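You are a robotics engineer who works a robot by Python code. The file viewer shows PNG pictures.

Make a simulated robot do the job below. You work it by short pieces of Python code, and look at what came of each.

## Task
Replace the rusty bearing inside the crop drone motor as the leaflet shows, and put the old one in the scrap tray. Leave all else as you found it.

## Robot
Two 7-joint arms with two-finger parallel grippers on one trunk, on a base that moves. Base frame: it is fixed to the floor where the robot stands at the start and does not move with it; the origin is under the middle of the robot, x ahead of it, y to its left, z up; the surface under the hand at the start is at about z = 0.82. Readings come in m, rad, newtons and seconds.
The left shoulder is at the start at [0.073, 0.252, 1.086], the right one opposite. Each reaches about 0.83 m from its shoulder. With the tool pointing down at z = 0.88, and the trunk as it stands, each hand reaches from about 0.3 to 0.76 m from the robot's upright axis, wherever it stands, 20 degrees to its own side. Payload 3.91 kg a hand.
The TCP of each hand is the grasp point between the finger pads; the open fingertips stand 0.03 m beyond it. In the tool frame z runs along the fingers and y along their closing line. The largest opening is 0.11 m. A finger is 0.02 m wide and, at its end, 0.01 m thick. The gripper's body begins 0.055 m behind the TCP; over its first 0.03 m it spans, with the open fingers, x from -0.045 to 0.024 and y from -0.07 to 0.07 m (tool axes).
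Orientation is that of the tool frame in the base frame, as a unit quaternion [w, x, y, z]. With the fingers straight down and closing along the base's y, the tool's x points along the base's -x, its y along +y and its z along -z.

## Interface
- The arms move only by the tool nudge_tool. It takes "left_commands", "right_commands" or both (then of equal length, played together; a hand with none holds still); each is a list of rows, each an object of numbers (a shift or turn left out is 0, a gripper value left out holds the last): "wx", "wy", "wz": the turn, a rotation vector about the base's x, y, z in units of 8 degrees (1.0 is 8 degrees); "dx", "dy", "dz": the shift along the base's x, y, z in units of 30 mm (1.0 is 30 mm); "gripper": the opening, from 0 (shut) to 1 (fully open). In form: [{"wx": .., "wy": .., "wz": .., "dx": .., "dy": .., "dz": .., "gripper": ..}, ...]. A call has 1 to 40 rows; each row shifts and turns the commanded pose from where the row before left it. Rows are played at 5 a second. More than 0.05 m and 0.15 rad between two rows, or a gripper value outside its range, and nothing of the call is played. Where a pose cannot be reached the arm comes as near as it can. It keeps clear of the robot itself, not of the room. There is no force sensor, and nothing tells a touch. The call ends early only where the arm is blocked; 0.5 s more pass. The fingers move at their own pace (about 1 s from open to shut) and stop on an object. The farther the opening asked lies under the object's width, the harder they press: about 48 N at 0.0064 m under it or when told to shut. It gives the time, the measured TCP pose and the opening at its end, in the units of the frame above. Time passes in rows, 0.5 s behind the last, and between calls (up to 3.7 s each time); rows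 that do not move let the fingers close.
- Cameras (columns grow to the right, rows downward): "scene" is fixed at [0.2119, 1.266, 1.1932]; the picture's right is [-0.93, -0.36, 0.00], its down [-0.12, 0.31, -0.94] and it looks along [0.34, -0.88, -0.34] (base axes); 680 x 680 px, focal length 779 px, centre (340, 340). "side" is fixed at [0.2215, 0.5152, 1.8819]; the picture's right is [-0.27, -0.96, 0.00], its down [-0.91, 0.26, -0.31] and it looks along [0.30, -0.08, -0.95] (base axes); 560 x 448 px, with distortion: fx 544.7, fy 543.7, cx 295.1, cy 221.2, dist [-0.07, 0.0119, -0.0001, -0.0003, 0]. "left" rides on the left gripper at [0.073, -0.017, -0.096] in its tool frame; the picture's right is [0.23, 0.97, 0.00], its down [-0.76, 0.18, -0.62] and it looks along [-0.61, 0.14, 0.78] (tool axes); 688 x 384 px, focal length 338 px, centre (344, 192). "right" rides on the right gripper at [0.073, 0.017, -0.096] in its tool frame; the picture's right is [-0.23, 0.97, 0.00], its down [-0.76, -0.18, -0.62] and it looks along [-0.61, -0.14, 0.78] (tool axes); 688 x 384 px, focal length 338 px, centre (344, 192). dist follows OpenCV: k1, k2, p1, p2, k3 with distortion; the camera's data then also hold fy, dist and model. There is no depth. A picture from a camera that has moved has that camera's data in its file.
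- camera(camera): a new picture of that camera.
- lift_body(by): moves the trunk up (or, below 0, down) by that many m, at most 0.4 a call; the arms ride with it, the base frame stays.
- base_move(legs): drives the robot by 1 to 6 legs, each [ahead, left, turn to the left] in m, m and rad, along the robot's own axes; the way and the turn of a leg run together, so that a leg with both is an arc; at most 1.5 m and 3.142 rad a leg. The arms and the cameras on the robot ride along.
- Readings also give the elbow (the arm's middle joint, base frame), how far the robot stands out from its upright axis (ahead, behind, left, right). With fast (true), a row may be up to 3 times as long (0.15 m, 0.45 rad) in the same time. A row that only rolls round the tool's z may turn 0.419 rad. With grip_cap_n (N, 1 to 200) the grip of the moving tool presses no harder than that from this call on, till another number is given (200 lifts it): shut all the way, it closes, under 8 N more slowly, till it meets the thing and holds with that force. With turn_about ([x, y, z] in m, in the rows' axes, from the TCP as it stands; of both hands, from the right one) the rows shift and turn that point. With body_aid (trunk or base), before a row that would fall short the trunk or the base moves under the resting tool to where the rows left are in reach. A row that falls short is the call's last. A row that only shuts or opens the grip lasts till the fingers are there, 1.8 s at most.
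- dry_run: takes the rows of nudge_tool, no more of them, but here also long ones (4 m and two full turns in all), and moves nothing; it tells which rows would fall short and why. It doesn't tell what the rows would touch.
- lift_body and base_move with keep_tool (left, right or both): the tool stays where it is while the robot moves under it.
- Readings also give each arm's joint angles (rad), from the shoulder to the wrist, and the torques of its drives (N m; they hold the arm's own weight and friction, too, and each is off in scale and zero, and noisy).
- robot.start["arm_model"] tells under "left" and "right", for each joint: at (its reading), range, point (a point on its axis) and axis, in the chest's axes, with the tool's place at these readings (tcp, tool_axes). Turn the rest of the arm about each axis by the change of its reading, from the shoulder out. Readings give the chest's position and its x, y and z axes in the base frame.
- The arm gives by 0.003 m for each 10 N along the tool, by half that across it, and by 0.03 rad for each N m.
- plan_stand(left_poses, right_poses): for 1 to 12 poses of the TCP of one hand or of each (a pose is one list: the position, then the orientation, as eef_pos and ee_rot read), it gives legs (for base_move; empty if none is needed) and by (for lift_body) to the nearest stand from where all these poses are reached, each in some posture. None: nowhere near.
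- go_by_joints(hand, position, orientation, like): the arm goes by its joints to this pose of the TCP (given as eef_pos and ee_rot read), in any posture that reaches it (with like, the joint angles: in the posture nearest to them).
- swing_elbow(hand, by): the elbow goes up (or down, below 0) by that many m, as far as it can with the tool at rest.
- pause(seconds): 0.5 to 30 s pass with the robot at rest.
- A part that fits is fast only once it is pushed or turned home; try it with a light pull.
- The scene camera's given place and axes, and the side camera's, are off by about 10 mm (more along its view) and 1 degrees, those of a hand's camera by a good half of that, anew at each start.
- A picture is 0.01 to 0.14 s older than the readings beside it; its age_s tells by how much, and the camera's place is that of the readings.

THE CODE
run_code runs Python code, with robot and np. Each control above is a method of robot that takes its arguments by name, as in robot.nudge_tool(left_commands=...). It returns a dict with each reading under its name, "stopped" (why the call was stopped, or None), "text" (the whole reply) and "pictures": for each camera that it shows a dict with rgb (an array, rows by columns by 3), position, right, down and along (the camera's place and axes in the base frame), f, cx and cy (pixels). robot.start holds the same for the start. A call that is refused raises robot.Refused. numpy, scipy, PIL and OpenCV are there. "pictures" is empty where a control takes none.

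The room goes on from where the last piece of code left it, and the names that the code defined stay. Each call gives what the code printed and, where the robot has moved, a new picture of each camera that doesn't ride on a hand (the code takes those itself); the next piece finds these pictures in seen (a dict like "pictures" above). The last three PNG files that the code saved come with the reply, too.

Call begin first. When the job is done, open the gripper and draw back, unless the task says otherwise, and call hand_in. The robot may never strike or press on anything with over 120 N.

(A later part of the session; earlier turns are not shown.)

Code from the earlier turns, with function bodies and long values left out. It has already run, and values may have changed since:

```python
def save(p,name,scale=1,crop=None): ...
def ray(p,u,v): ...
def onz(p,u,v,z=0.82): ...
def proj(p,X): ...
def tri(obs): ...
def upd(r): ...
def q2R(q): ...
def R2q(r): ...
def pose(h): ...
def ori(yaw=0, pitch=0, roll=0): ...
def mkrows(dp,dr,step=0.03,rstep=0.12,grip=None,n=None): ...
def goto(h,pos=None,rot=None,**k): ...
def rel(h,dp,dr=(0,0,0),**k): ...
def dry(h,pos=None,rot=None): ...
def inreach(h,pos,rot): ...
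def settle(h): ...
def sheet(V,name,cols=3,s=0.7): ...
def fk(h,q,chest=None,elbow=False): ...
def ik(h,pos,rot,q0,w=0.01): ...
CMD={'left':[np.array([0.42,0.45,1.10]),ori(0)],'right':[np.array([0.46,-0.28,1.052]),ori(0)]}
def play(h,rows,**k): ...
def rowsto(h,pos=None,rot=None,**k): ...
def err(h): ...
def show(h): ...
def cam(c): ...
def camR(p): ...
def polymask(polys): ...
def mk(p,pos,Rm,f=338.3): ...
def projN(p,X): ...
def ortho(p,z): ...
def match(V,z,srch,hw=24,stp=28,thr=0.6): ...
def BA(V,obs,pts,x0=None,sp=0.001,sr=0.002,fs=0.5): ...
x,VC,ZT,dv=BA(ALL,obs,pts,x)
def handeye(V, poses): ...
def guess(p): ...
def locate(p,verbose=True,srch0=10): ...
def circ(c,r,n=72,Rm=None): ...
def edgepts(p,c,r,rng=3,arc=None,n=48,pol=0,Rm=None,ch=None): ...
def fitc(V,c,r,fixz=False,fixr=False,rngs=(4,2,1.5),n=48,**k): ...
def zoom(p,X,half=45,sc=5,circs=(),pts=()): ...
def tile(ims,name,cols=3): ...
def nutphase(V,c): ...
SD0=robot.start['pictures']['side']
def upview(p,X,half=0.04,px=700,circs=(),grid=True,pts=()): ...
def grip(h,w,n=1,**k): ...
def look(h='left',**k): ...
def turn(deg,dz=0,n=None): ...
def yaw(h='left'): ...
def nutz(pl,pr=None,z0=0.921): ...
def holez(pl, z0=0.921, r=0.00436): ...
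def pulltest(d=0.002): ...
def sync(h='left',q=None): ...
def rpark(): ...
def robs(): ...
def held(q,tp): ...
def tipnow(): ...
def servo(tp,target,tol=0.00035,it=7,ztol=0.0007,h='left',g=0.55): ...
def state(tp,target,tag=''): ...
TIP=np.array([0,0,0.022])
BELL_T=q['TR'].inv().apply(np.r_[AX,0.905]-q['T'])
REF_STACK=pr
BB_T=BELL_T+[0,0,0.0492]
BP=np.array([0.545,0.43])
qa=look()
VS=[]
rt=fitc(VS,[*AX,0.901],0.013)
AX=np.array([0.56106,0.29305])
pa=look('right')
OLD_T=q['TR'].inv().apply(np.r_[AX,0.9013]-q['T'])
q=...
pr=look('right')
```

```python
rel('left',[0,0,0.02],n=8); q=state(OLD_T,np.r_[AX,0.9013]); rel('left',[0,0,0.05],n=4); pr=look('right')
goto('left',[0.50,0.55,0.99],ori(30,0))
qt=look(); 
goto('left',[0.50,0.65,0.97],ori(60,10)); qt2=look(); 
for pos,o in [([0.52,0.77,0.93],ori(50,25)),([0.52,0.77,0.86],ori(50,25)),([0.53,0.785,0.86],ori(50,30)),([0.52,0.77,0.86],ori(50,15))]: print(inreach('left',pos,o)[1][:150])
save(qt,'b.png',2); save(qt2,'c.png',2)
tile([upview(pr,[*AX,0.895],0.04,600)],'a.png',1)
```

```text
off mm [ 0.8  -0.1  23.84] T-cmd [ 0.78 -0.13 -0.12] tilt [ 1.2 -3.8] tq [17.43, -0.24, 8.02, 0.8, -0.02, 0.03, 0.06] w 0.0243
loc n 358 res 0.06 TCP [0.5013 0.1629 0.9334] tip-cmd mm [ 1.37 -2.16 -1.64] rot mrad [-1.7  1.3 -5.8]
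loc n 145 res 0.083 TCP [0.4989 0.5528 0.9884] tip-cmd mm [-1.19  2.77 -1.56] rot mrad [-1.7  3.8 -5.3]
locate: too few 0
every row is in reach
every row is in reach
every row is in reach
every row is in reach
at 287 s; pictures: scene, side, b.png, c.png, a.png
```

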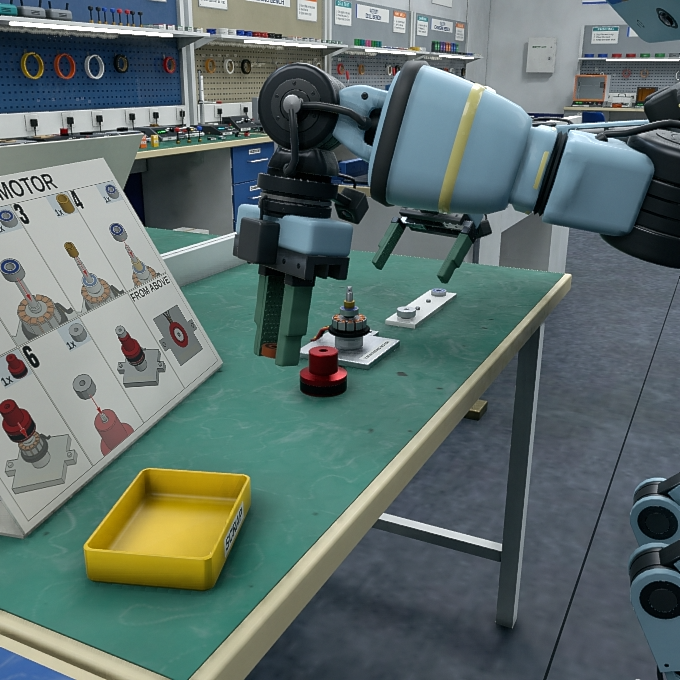

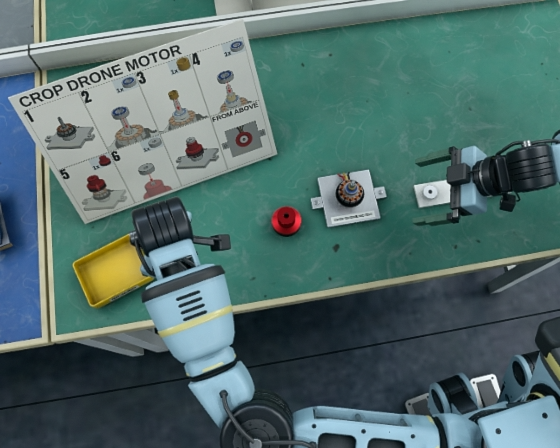

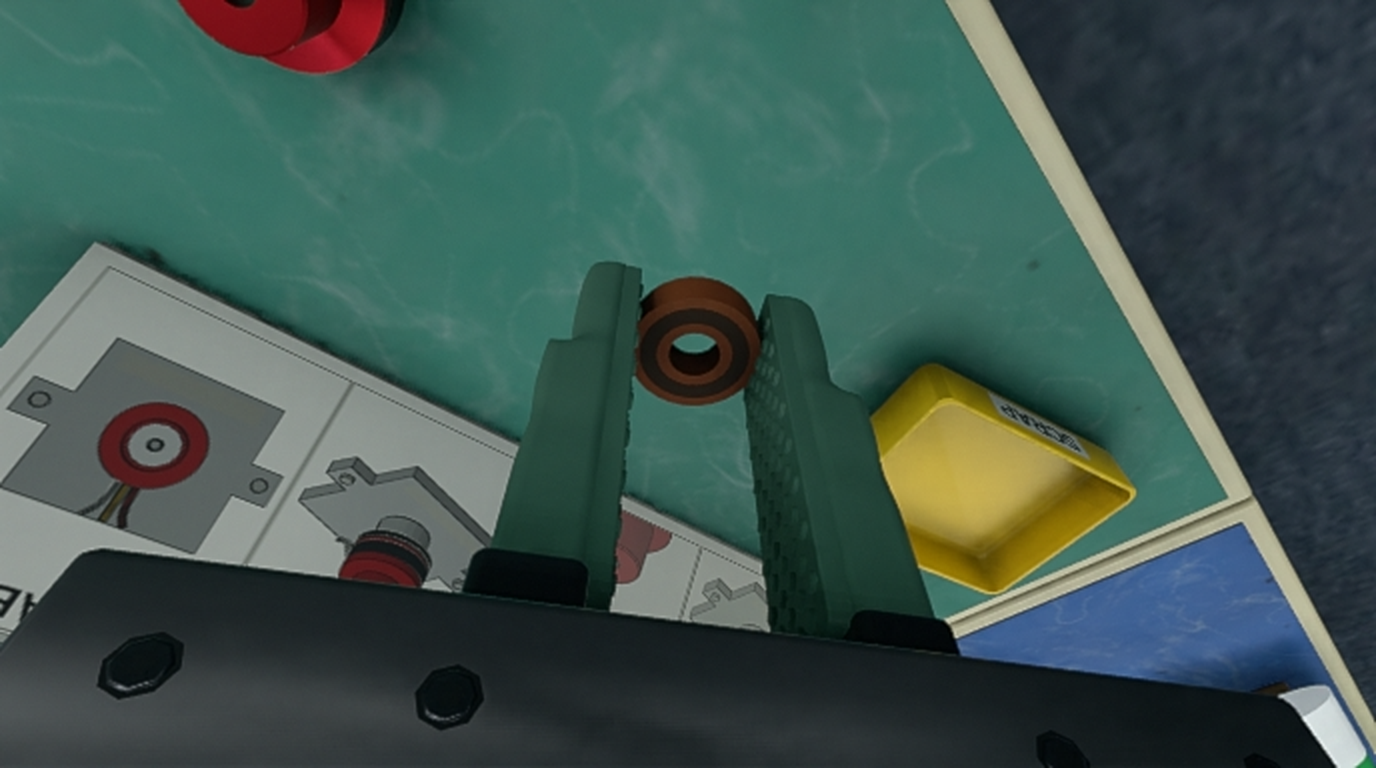

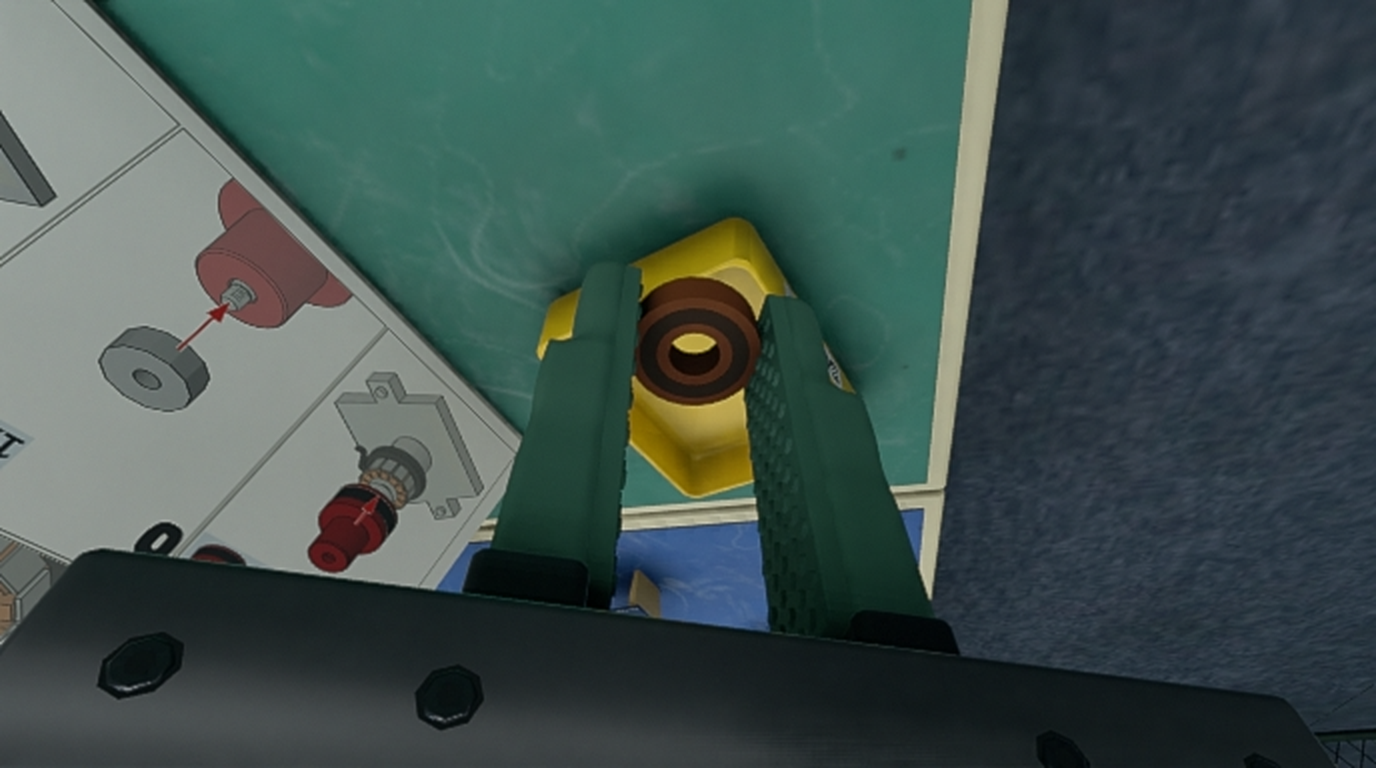

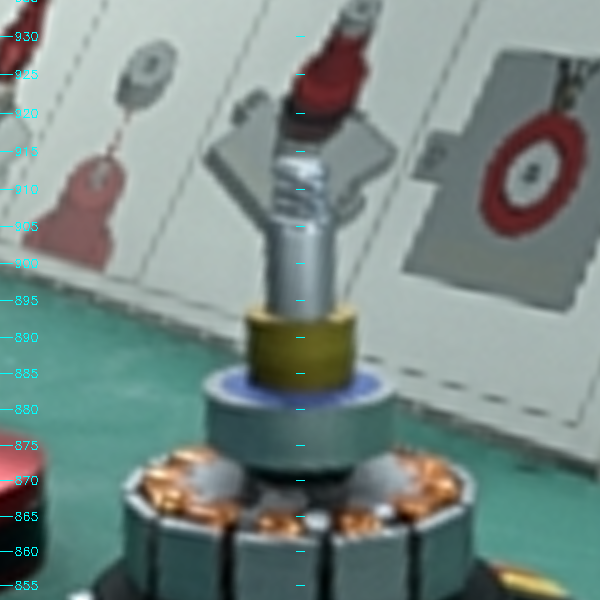

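```python
a=tri([(qt,944/2,397/2),(qt2,741/2,259/2)]); b=tri([(qt,996/2,592/2),(qt2,697/2,496/2)]); print(a,b)
zr=0.847
print(onz(qt,944/2,397/2,zr),onz(qt,996/2,592/2,zr),onz(qt,1135/2,492/2,zr),onz(qt2,538/2,352/2,zr))
print([onz(SD0,*u,zr) for u in [(72,263),(133,233),(155,277),(96,308)]])
for pos,o in [([0.53,0.78,0.92],ori(60,15)),([0.53,0.78,0.855],ori(60,15)),([0.53,0.78,0.90],ori(60,20)),([0.53,0.78,0.855],ori(60,20))]: print(inreach('left',pos,o)[1][:150])
```

```text
(array([0.5044, 0.711 , 0.849 ]), [np.float64(0.0002), np.float64(0.0002)]) (array([0.5433, 0.7877, 0.8939]), [np.float64(0.0013), np.float64(0.0013)])
[0.5051 0.7127 0.847 ] [0.5688 0.8583 0.847 ] [0.4761 0.836  0.847 ] [0.5983 0.7367 0.847 ]
[array([0.5846, 0.8701, 0.847 ]), array([0.6128, 0.7412, 0.847 ]), array([0.5126, 0.7161, 0.847 ]), array([0.4834, 0.8384, 0.847 ])]
left hand would fall short: row 4 (row 4: the arm is stretched; short by 0.01 m and 0.0 rad; no clear posture reaches the last pose from here; it does
left hand would fall short: row 5 (row 5: the arm is stretched; short by 0.012 m and 0.0 rad; the last pose is in reach with the trunk moved by -0.05 
every row is in reach
every row is in reach
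at 287 s; pictures: scene, side
```

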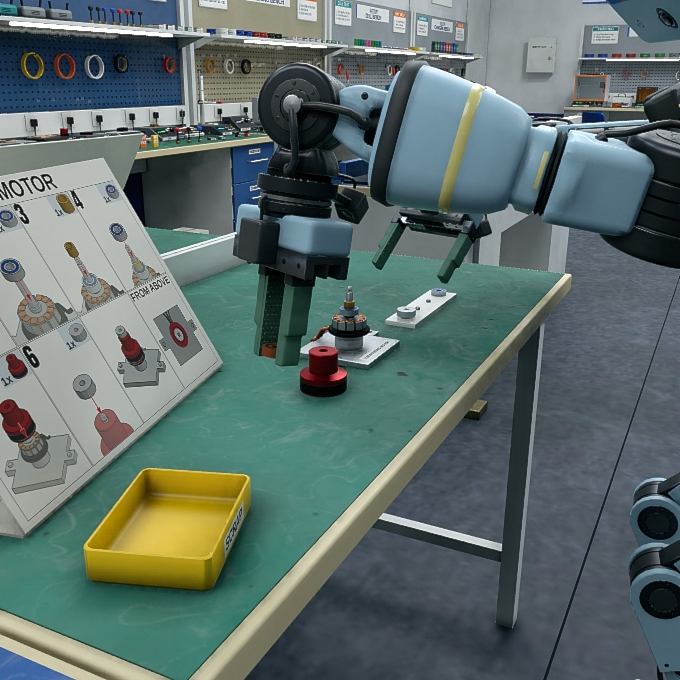

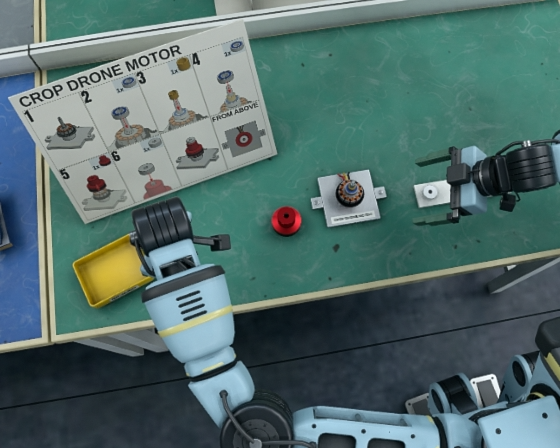

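```python
goto('left',[0.528,0.768,0.915],ori(60,20),step=0.02); show('left')
goto('left',[0.528,0.768,0.858],step=0.01); show('left')
q=guess(cam('left')); save(q,'a.png',2)
```

```text
left cmd [0.528 0.768 0.915] err mm [-0.1  0.5 -0.6] mrad [ 2.  0. -8.] w 0.0243 j [ 1.97  1.14 -1.26  0.66  1.2  -1.35  0.57]
left cmd [0.528 0.768 0.858] err mm [-1.3  0.9  0.8] mrad [ 0.  2. -5.] w 0.0243 j [ 1.9   1.13 -1.37  0.64  1.32 -1.21  0.58]
at 290 s; pictures: scene, side, a.png
```

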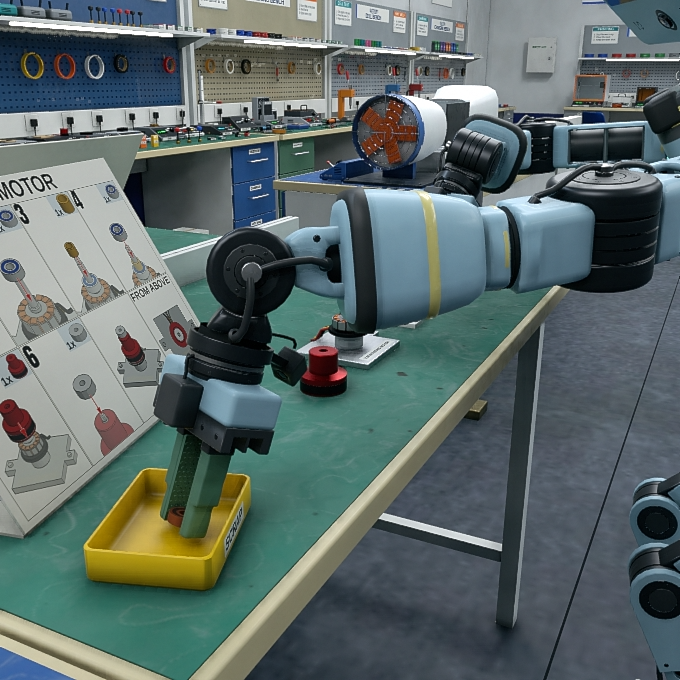

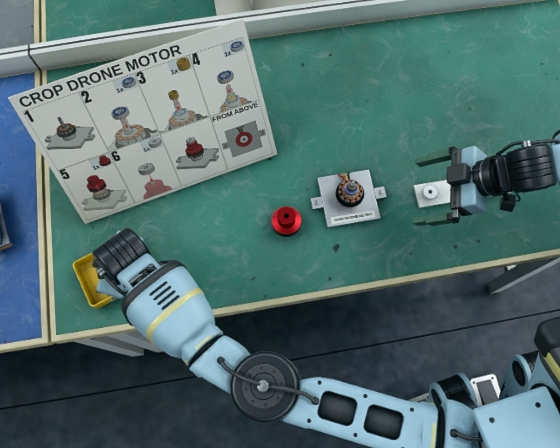

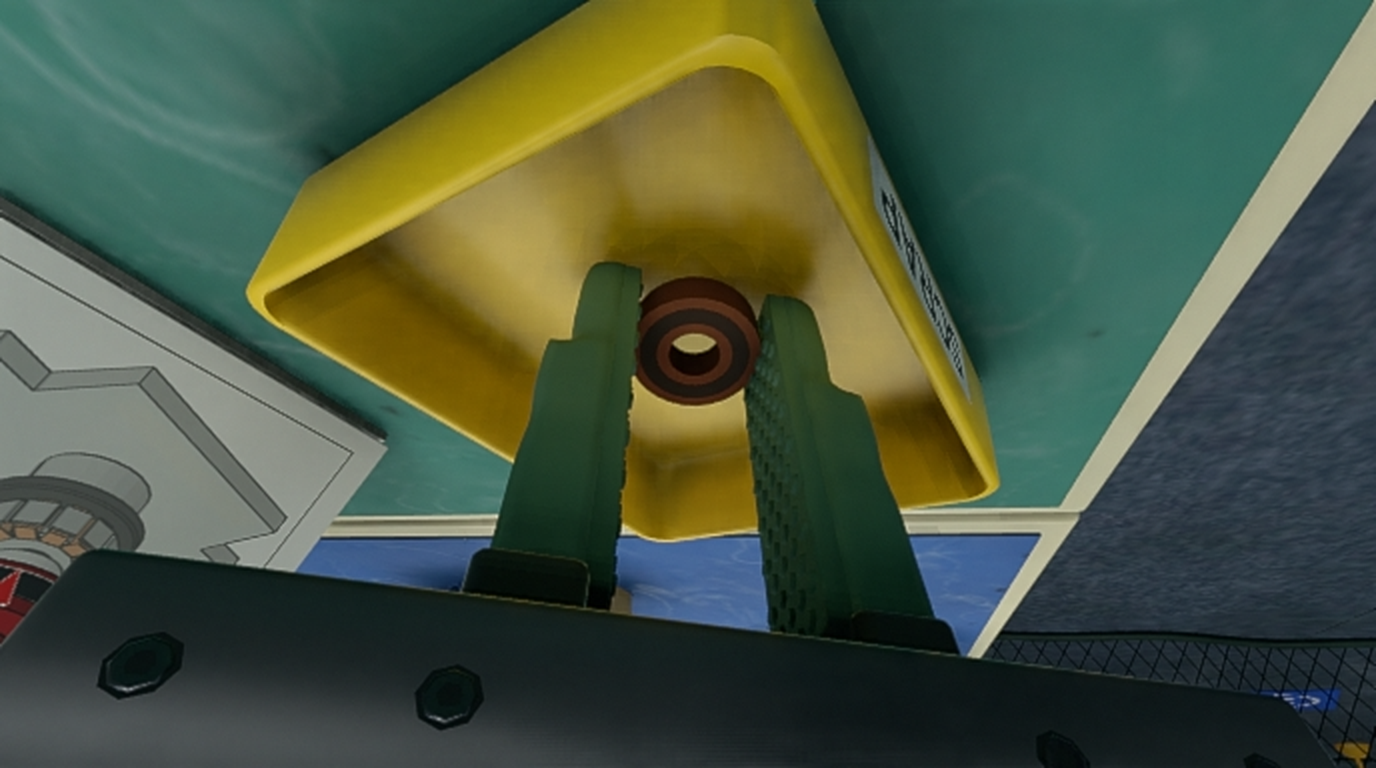

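```python
rel('left',[0,0,-0.0025],n=2); grip('left',0.038,2)
goto('left',[0.522,0.758,0.92],step=0.015); q=guess(cam('left')); save(q,'a.png',1.5)
goto('left',[0.50,0.60,0.99],ori(20,0)); 
rpark()
goto('left',[0.52,0.30,1.0],ori(-10)); goto('left',[0.51,0.05,0.97],ori(-20)); show('left')
NB=np.array([0.50902,-0.0194])
goto('left',[*NB,0.90],ori(-50)); v1=look(); goto('left',[*NB,0.90],ori(10)); v2=look(); goto('left',[*NB,0.885],ori(-22)); v3=look()
b1=fitc([v1,v2,v3],[*NB,0.8355],0.0106,ch=(1,0,-1),rngs=(3,2,1.5)); b2=fitc([v1,v2,v3],[*NB,0.8355],0.0074,ch=(-1,0,1),rngs=(3,2,1.5))
tile([upview(v,[*NB,0.835],0.03,500,circs=[b1,b2]) for v in (v1,v2,v3)],'b.png',3); show('left')
```

```text
left cmd [0.51 0.05 0.97] err mm [-0.7 -1.9  0. ] mrad [-0. -2. -3.] w 0.0382 j [ 2.17  0.33 -1.43  1.61  1.64 -1.73  0.94]
loc n 140 res 0.06 TCP [ 0.5095 -0.021   0.8985] tip-cmd mm [ 0.53 -1.63 -1.53] rot mrad [-1.7 -3.  -6.2]
loc n 121 res 0.128 TCP [ 0.5097 -0.0205  0.8989] tip-cmd mm [ 0.64 -1.   -1.09] rot mrad [ 2.5  1.3 -2.2]
loc n 96 res 0.052 TCP [ 0.5095 -0.0207  0.884 ] tip-cmd mm [ 0.5  -1.23 -1.02] rot mrad [ 2.1 -0.8 -5.7]
circle [509.2  -19.33 835.16  10.64] n 146 res 0.11
circle [509.09 -19.36 835.43   7.45] n 146 res 0.1
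left cmd [ 0.509  -0.0194  0.885 ] err mm [-0.  -1.6 -0.5] mrad [ 6. -1. -7.] w 0.0382 j [ 2.05  0.14 -1.53  1.48  1.51 -1.6   0.94]
at 309 s; pictures: scene, side, a.png, b.png
```

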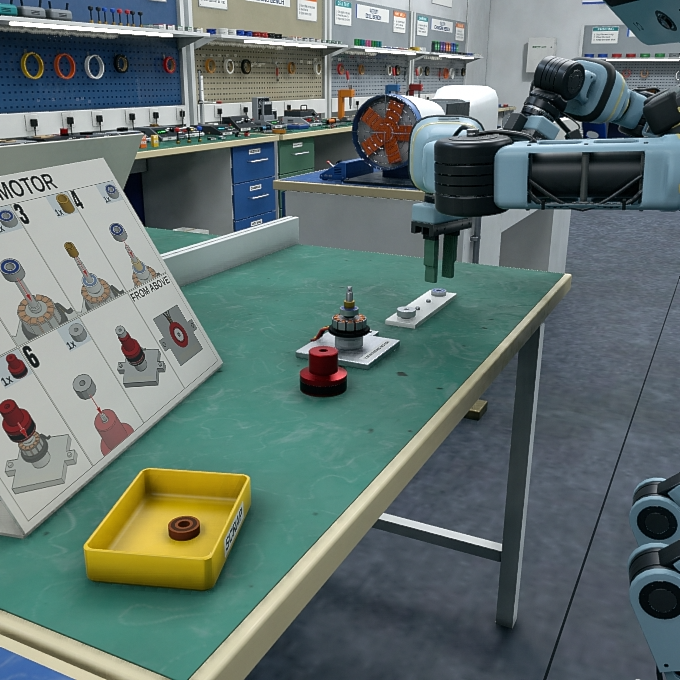

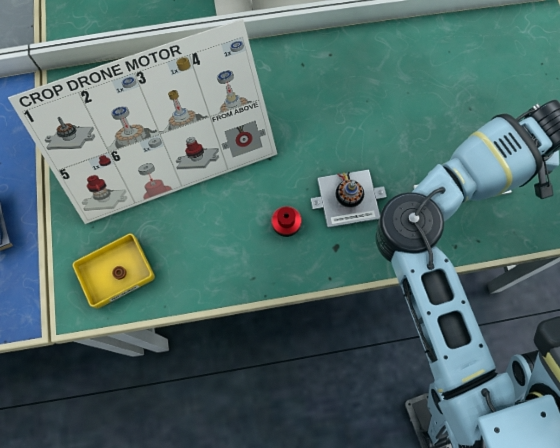

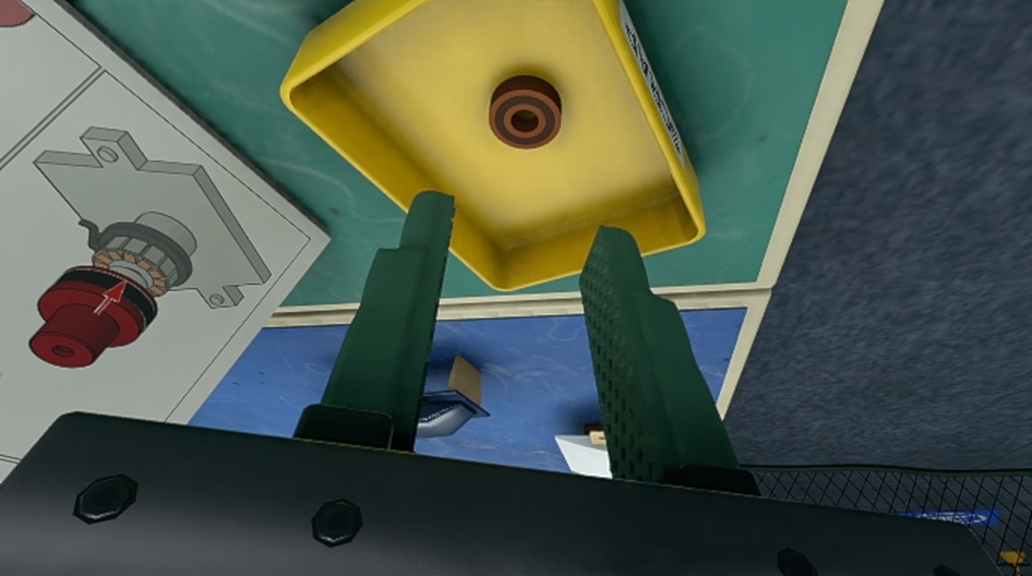

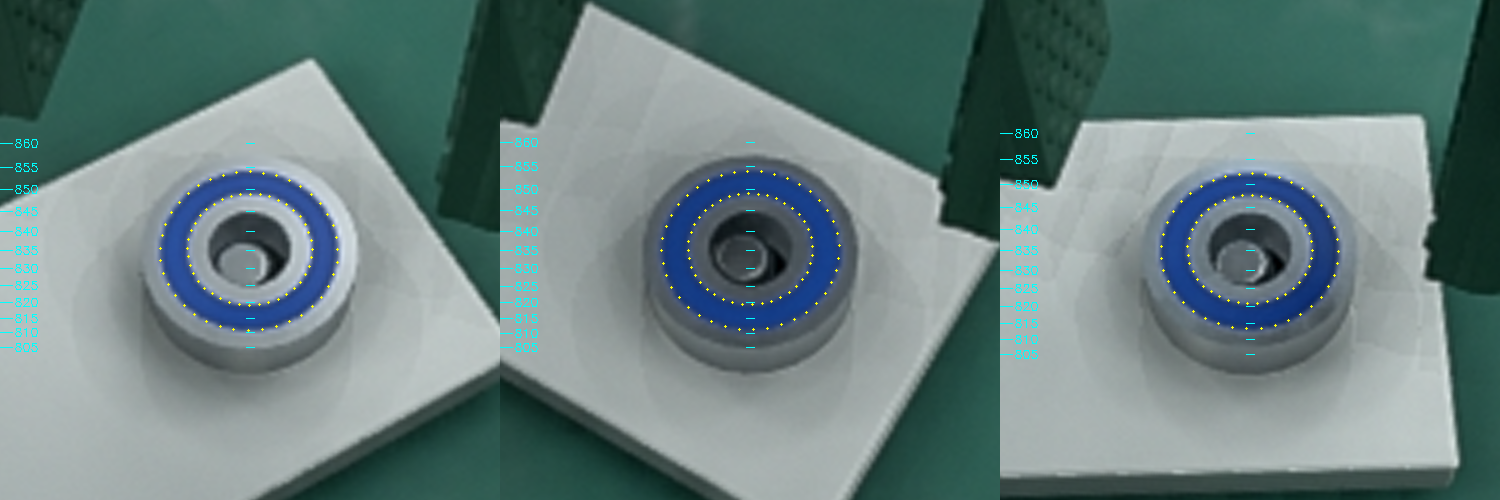

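```python
NB=np.array([0.50908,-0.01937]); sync(q=v3)
FT=np.array([0,0,0.03])
goto('left',[*NB,0.864],step=0.008)
q=servo(FT,[*NB,0.8288],tol=0.0005,it=5,ztol=0.0005)
grip('left',0.0,1); q=state(FT,np.r_[NB,0.8285])
def fitbrg(V,c,fixz=False):
    a=fitc(V,c,0.01062,ch=(1,0,-1),rngs=(3,2,1.5),fixr=True,fixz=fixz); b=fitc(V,a[:3],0.00743,ch=(-1,0,1),rngs=(2,1.5),fixr=True,fixz=fixz); return (a[:3]+b[:3])/2
c=fitbrg([q],np.r_[NB,0.8354],True); NEW_T=q['TR'].inv().apply(c-q['T']); print(NEW_T*1000)
rel('left',[0,0,0.008],n=4); rel('left',[0,0,0.03],n=3); q2=look()
c2=fitbrg([q2],held(q2,NEW_T),True); print(held(q2,NEW_T))
tile([upview(q,c,0.03,600,circs=[np.r_[c,0.0106]]),upview(q2,c2,0.03,600,circs=[np.r_[held(q2,NEW_T),0.0106]])],'a.png',2)
```

```text
sync [ 0.48 -1.29 -1.02]
 servo err mm [-0.22  0.23 -5.23] tilt mrad [1.3 2. ]
 servo err mm [ 1.11 -0.34 -1.16] tilt mrad [0.8 2.1]
 servo err mm [-0.18  0.05  0.22] tilt mrad [1.  1.9]
 off mm [ 0.18 -0.11 -0.02] T-cmd [-0.01 -0.05 -0.09] tilt [1.  1.7] tq [18.61, -0.99, 7.9, 1.55, -0.05, 0.11, 0.07] w 0.0245
circle [509.06 -19.27 835.4   10.62] n 49 res 0.23
circle [509.16 -19.31 835.4    7.43] n 49 res 0.55
[ 0.2043  0.1322 23.0818]
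loc n 121 res 0.064 TCP [ 0.5094 -0.0191  0.8963] tip-cmd mm [ 0.21  0.47 -0.32] rot mrad [ 2.2 -1.5 -4.8]
circle [509.24 -18.84 873.17  10.62] n 42 res 0.22
circle [509.41 -18.7  873.17   7.43] n 43 res 0.36
[ 0.5093 -0.0188  0.8732]
at 315 s; pictures: scene, side, a.png
```

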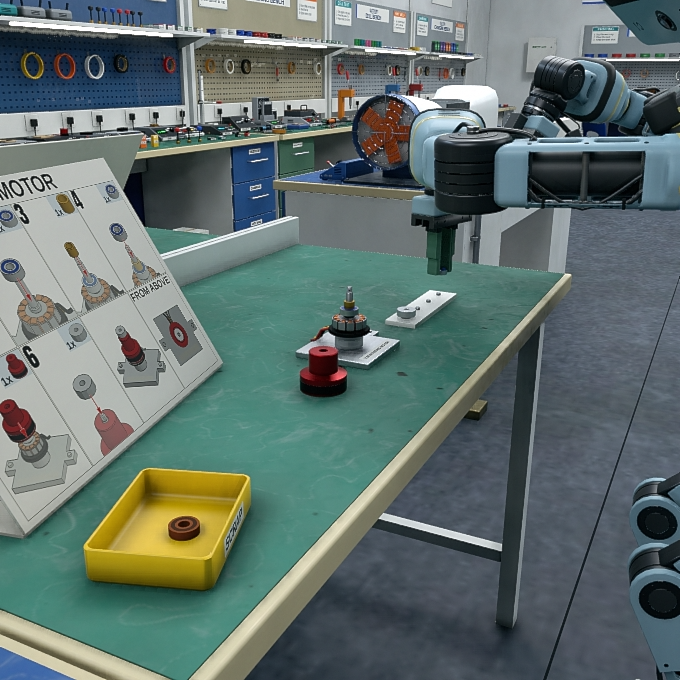

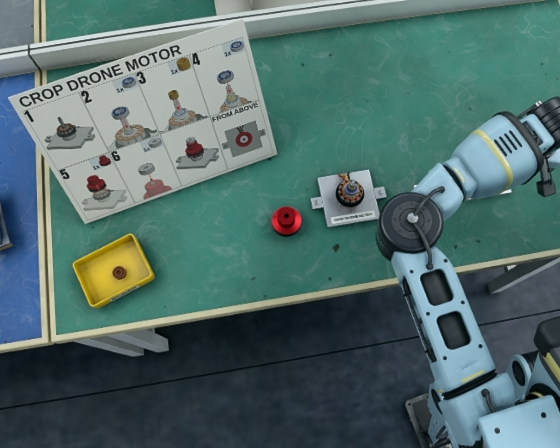

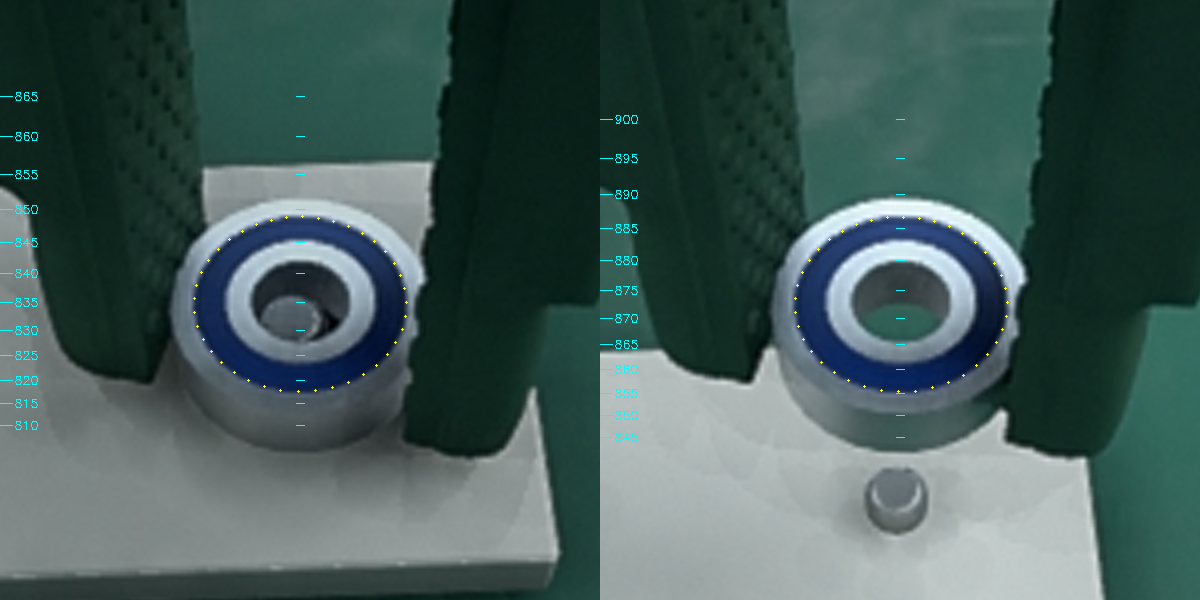

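```python
NEWB_T=NEW_T+[0,0,0.008]
goto('left',[*NB,0.97]); goto('left',[*AX,0.98]); robs(); sync()
goto('left',[*AX,0.9165+0.0311+0.002],step=0.01)
q=servo(NEWB_T,[*AX,0.9165]); pr=look('right')
c=held(q,NEW_T); c2=fitbrg([q],c,True); print(c)
tile([upview(q,c,0.03,600,circs=[np.r_[c,0.0106]]),upview(pr,[*AX,0.905],0.03,600,circs=[np.r_[held(q,NEWB_T),0.013]])],'a.png',2)
```

```text
sync [-1.22  0.34  0.1 ]
 servo err mm [-0.43  0.47 -1.86] tilt mrad [0.6 2.1]
 servo err mm [-0.36  0.46 -0.96] tilt mrad [0.6 2.4]
 servo err mm [ 0.05 -0.62  0.26] tilt mrad [0.8 2.3]
 servo err mm [-1.28  0.25 -0.26] tilt mrad [0.5 2.3]
 servo err mm [-1.03  0.19 -0.23] tilt mrad [0.7 2.3]
 servo err mm [ 0.76  0.07 -0.18] tilt mrad [0.7 2.2]
 servo err mm [ 0.72  0.23 -0.06] tilt mrad [0.7 2.3]
 servo err mm [-0.33 -0.24 -0.07] tilt mrad [0.4 1.9]
loc n 349 res 0.06 TCP [0.5    0.1622 0.9341] tip-cmd mm [ 0.   -2.84 -0.95] rot mrad [-4.1  2.3 -1.3]
circle [561.42 293.21 924.57  10.62] n 46 res 0.19
circle [561.39 293.19 924.57   7.43] n 50 res 0.55
[0.5614 0.2933 0.9246]
at 328 s; pictures: scene, side, a.png
```

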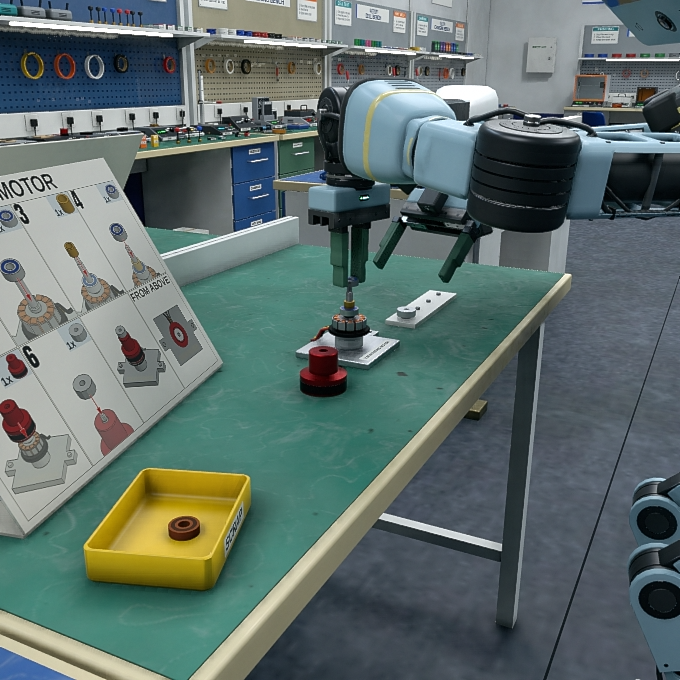

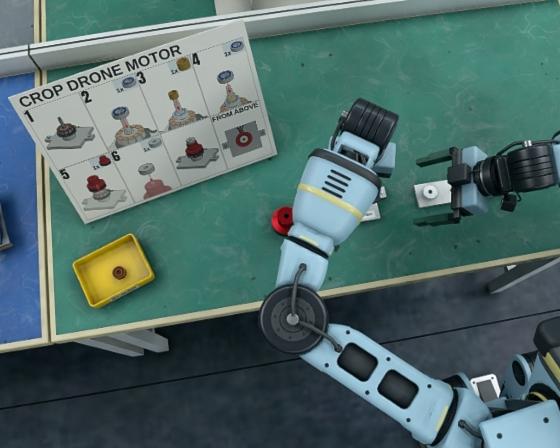

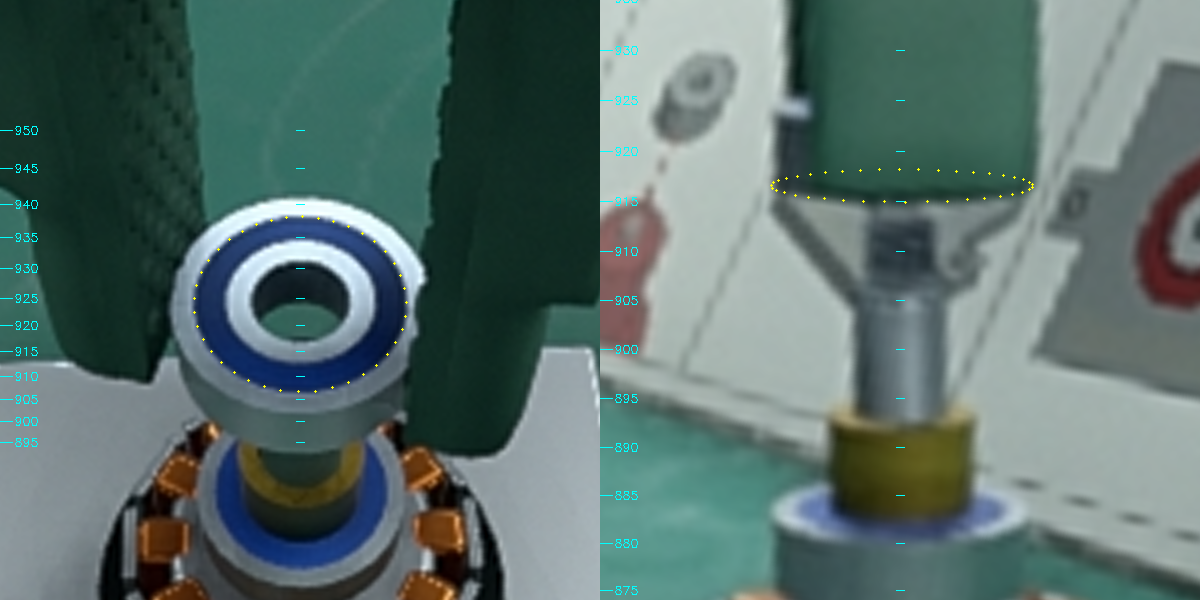

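```python
def descend(tp,xy,zend,step=0.002,lag=0.0016,g=0.3):
    q=look(verbose=False)
    for i in range(40):
        c=held(q,tp); rem=(c[2]-(q['T'][2]-CMD['left'][0][2]))-zend
        if rem<0.0002: break
        e=(np.array(xy)-c[:2])*g
        rel('left',[e[0],e[1],-min(step,rem)],n=2); q=state(tp,np.r_[xy,zend])
        if q['T'][2]-CMD['left'][0][2]>lag: print('LAG'); break
    return q
q=descend(NEWB_T,AX,0.8934)
pr=look('right'); c=held(q,NEW_T); c2=fitbrg([q],c,True); print(c)
tile([upview(q,c,0.03,600,circs=[np.r_[c,0.0106]]),upview(pr,[*AX,0.905],0.03,600,circs=[np.r_[held(q,NEWB_T),0.013]])],'a.png',2)
```

```text
off mm [ 0.37  0.04 20.94] T-cmd [ 0.12 -0.16 -0.23] tilt [0.7 2.7] tq [16.99, 0.31, 7.93, 1.17, -0.09, 0.15, 0.08] w 0.0245
 off mm [ 0.07  0.85 19.27] T-cmd [-0.07  0.68  0.1 ] tilt [0.7 2.3] tq [17.03, -0.65, 7.91, 0.68, -0.11, 0.11, 0.09] w 0.0245
 off mm [-0.78  0.24 17.7 ] T-cmd [-0.9   0.31  0.53] tilt [0.7 2.7] tq [16.9, 0.21, 8.07, 0.78, -0.1, 0.15, 0.06] w 0.0245
 off mm [ 0.24  0.72 14.9 ] T-cmd [-0.1   0.87 -0.27] tilt [0.6 2.3] tq [16.95, 0.44, 8.02, 1.21, -0.1, 0.17, 0.06] w 0.0245
 off mm [-0.72  0.41 13.72] T-cmd [-0.99  0.79  0.54] tilt [0.6 2.1] tq [16.94, 0.29, 8.01, 0.89, -0.07, 0.15, 0.07] w 0.0245
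 off mm [-0.28 -0.24 11.59] T-cmd [-0.77  0.25  0.42] tilt [0.8 2.7] tq [16.82, -0.7, 7.98, 0.95, 0.0, 0.17, 0.08] w 0.0245
 off mm [-0.21 -0.17  9.18] T-cmd [-0.77  0.26  0.01] tilt [0.1 2.2] tq [16.94, 0.23, 8.08, 1.24, -0.04, 0.19, 0.07] w 0.0245
 off mm [0.13 0.06 7.12] T-cmd [-0.49  0.44 -0.06] tilt [0.3 2.2] tq [16.87, 0.39, 7.94, 0.91, -0.12, 0.2, 0.04] w 0.0245
 off mm [0.15 0.07 5.36] T-cmd [-0.43  0.47  0.18] tilt [0.1 2. ] tq [16.9, 0.45, 7.99, 1.13, -0.12, 0.15, 0.07] w 0.0245
 off mm [ 0.1  -0.    3.25] T-cmd [-0.45  0.41  0.07] tilt [0.4 2.2] tq [16.86, 0.55, 8.01, 1.26, -0.14, 0.15, 0.07] w 0.0245
 off mm [0.05 0.07 0.91] T-cmd [-0.47  0.48 -0.26] tilt [0.6 2.4] tq [16.97, 0.61, 8.04, 1.13, -0.1, 0.16, 0.09] w 0.0245
 off mm [ 0.01 -0.14  0.42] T-cmd [-0.48  0.26  0.42] tilt [0.2 3.3] tq [17.33, 0.53, 8.29, 1.27, 0.03, 0.17, 0.03] w 0.0245
loc n 355 res 0.063 TCP [0.4999 0.1624 0.9342] tip-cmd mm [-0.1  -2.7  -0.92] rot mrad [-4.1  2.1 -1.1]
circle [561.1  292.88 901.82  10.62] n 35 res 0.19
circle [561.1  292.4  901.82   7.43] n 26 res 0.19
[0.5611 0.2929 0.9018]
at 336 s; pictures: scene, side, a.png
```

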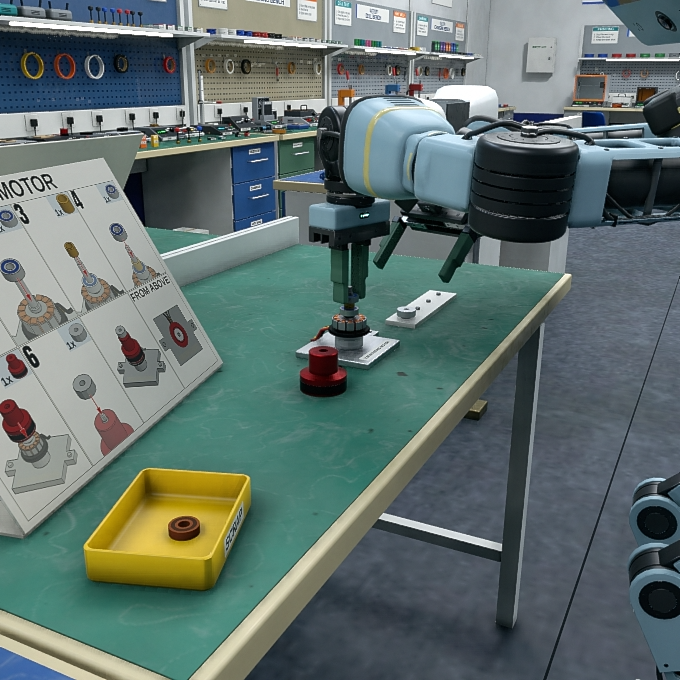

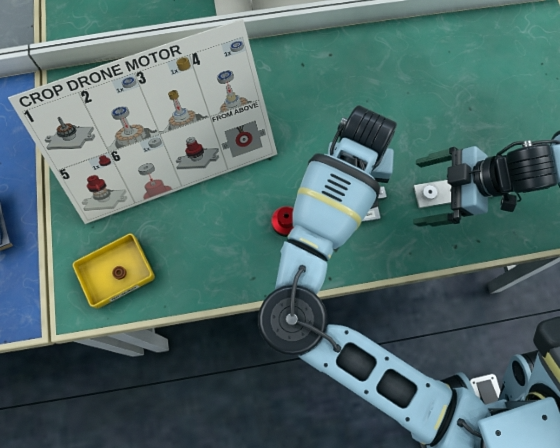

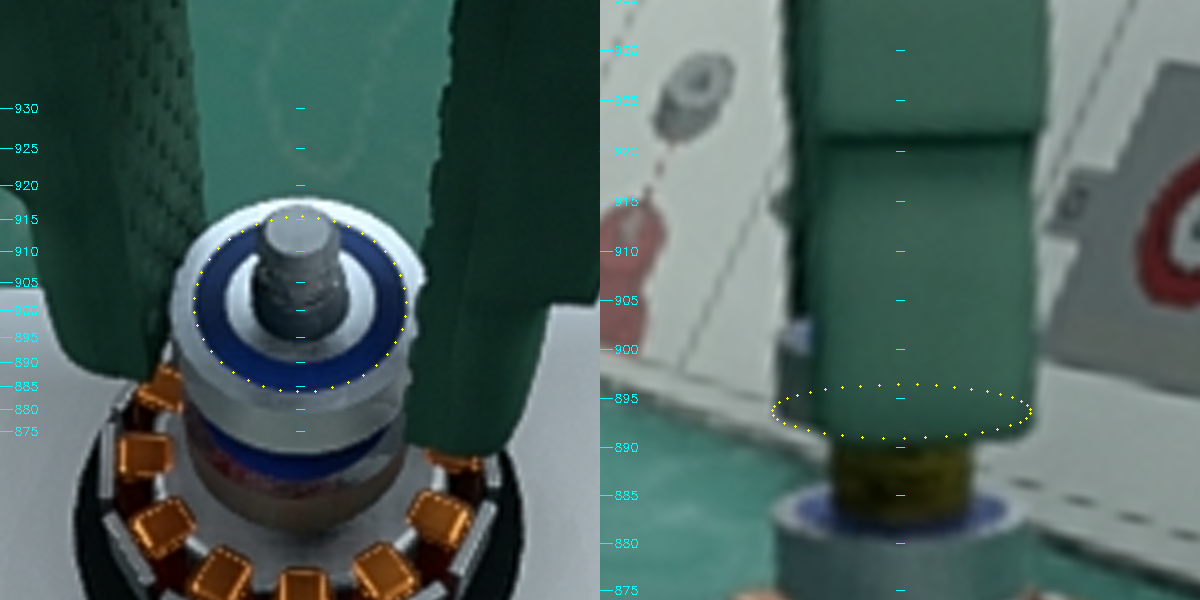

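```python
rel('left',[0,0,-0.0018],n=2); q=state(NEWB_T,np.r_[AX,0.8934])
rel('left',[0,0,0.001],n=1); grip('left',0.056,1); rel('left',[0,0,0.04],n=4); sync()
v1=look(); pr=look('right'); rel('left',[0,0,0],[0,0,np.radians(-70)]); v2=look()
c=fitbrg([v1,v2],np.r_[AX,0.9014])
tile([upview(v1,c,0.03,500,circs=[rt]),upview(pr,[*AX,0.89],0.03,500,circs=[rt]),upview(REF_STACK,[*AX,0.89],0.03,500,circs=[rt])],'a.png',3)
goto('left',[*BP,0.965],ori(-92)); w1=look(); goto('left',[*BP,0.93],ori(-22)); w2=look()
bh=fitc([w1,w2,qa],[0.545,0.4296,0.8684],0.0173); bh2=fitc([w1,w2,qa],bh[:3],0.0055); bs2=fitc([w1,w2,qa],[bh[0],bh[1],0.8394],0.0289,arc=(-0.6,0.4))
tile([upview(w,bh[:3]-[0,0,0.015],0.04,500,circs=[bh,bh2,bs2]) for w in (w1,w2)],'b.png',2)
```

```text
off mm [ 0.01 -0.07  0.42] T-cmd [-0.53  0.37  2.22] tilt [1.6 2. ] tq [14.55, 0.2, 6.87, 1.25, -0.06, 0.36, 0.06] w 0.0245
sync [0.05 0.9  0.9 ]
loc n 266 res 0.049 TCP [0.5617 0.2933 0.9646] tip-cmd mm [0.05 0.07 0.01] rot mrad [ 1.4 -1.8 -4.6]
loc n 345 res 0.056 TCP [0.4999 0.1622 0.9342] tip-cmd mm [-0.08 -2.88 -0.85] rot mrad [-3.9  2.1 -1.3]
loc n 296 res 0.059 TCP [0.562  0.2929 0.9643] tip-cmd mm [ 0.27 -0.39 -0.31] rot mrad [-1.7 -0.5 -2.7]
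circle [561.31 292.81 901.59  10.62] n 98 res 0.22
circle [561.32 292.86 901.64   7.43] n 83 res 0.16
loc n 156 res 0.096 TCP [0.5446 0.4309 0.9639] tip-cmd mm [-0.42  0.79 -1.06] rot mrad [-4.1 -0.2 -4.4]
loc n 159 res 0.059 TCP [0.5454 0.4298 0.9288] tip-cmd mm [ 0.42 -0.18 -1.16] rot mrad [ 1.2 -1.7 -5. ]
circle [545.18 429.99 867.46  17.96] n 121 res 0.16
circle [545.21 429.94 868.64   5.46] n 146 res 0.1
circle [545.06 429.94 839.33  29.28] n 51 res 0.32
at 346 s; pictures: scene, side, a.png, b.png
```

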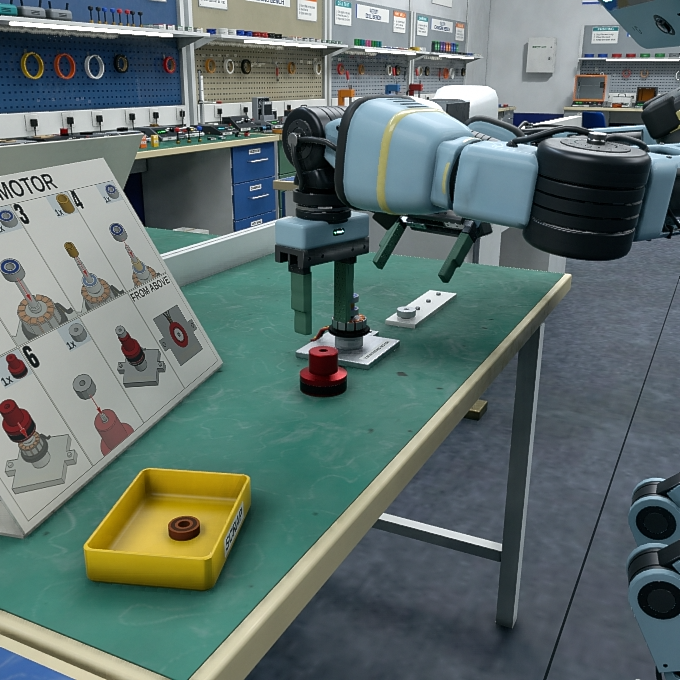

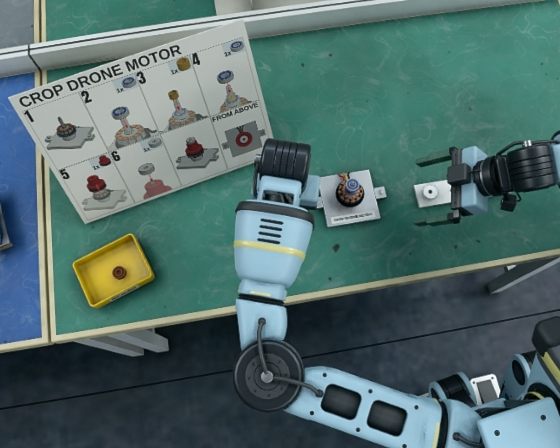

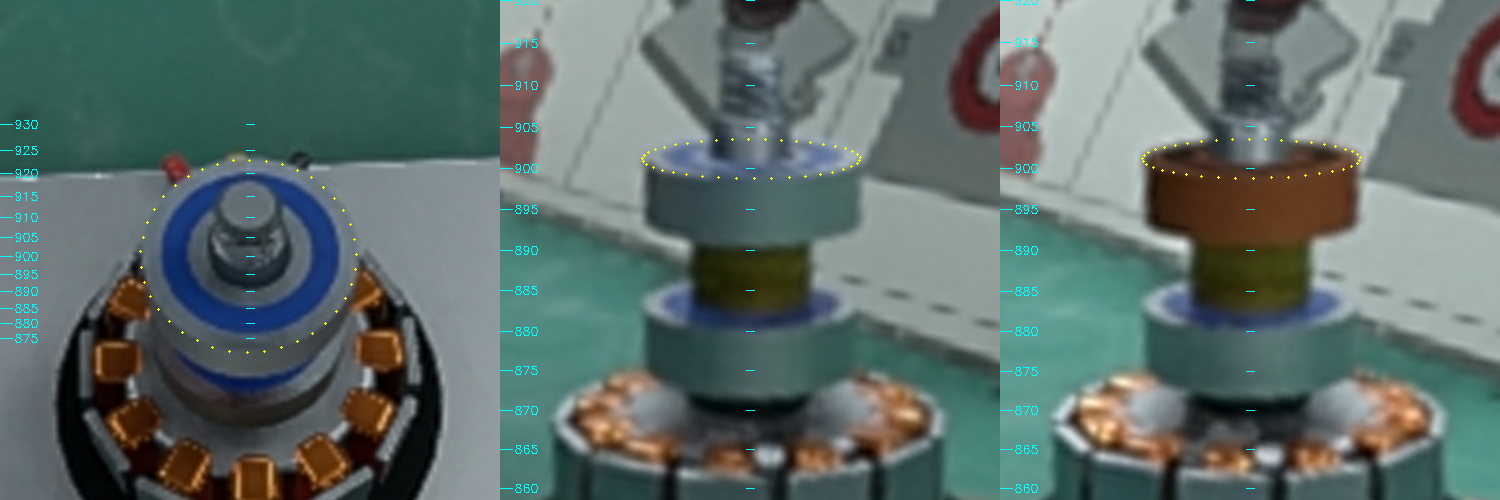

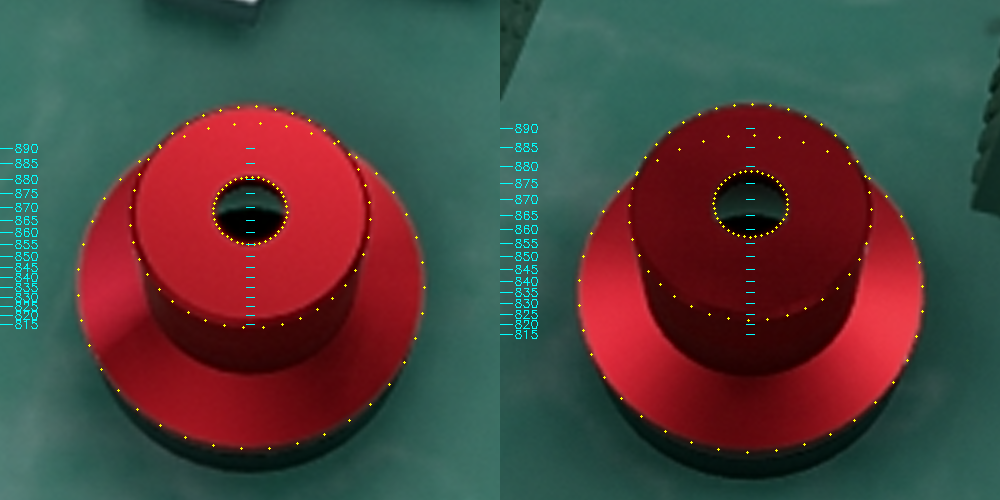

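```python
BP=np.array([0.5452,0.42995]); sync(q=w2)
goto('left',[*BP,0.881],step=0.012)
q=servo(TIP,[*BP,0.8568],tol=0.0005,it=4)
grip('left',0.0,1); q=state(TIP,np.r_[BP,0.8568])
h=fitc([q],[*BP,0.86864],0.00546,fixz=True,fixr=True); BELL_T=q['TR'].inv().apply(h[:3]-q['T']); print(BELL_T*1000); BB_T=BELL_T+[0,0,0.0492]
rel('left',[0,0,0.01],n=3); goto('left',[*BP,0.995],step=0.02); goto('left',[*AX,0.995],step=0.02)
q=servo(BB_T,[*AX,0.918]); pr=look('right')
c=held(q,BELL_T); h=fitc([q],c,0.00546,fixz=True,fixr=True); print(c)
tile([upview(q,c,0.04,600,circs=[np.r_[c,0.00546]]),upview(pr,[*AX,0.92],0.05,600,circs=[np.r_[held(q,BB_T),0.029]])],'a.png',2)
```

```text
sync [ 0.37 -0.22 -1.16]
 servo err mm [-0.15 -1.52 -0.93] tilt mrad [0.5 0.7]
 servo err mm [ 0.16  0.51 -1.16] tilt mrad [1.5 0.9]
 servo err mm [ 0.26  0.36 -1.19] tilt mrad [0.8 0.5]
 servo err mm [ 0.24  0.31 -0.04] tilt mrad [0.8 1.1]
 off mm [ 0.17 -1.16  0.07] T-cmd [ 0.4  -0.86  0.03] tilt [0.8 1.7] tq [14.95, 0.73, 7.93, 1.12, -0.06, 0.05, 0.07] w 0.0344
circle [544.98 429.21 868.64   5.46] n 50 res 0.11
[ 0.5153  0.2687 10.2316]
 servo err mm [  0.3    1.96 -18.93] tilt mrad [1.4 2.9]
Traceback (most recent call last):
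  File "code42", line 8, in <module>
    q=servo(BB_T,[*AX,0.918]); pr=look('right')
  File "code27", line 7, in servo
    assert np.linalg.norm(e)<0.012
           ^^^^^^^^^^^^^^^^^^^^^^^
AssertionError
at 354 s; pictures: scene, side
```

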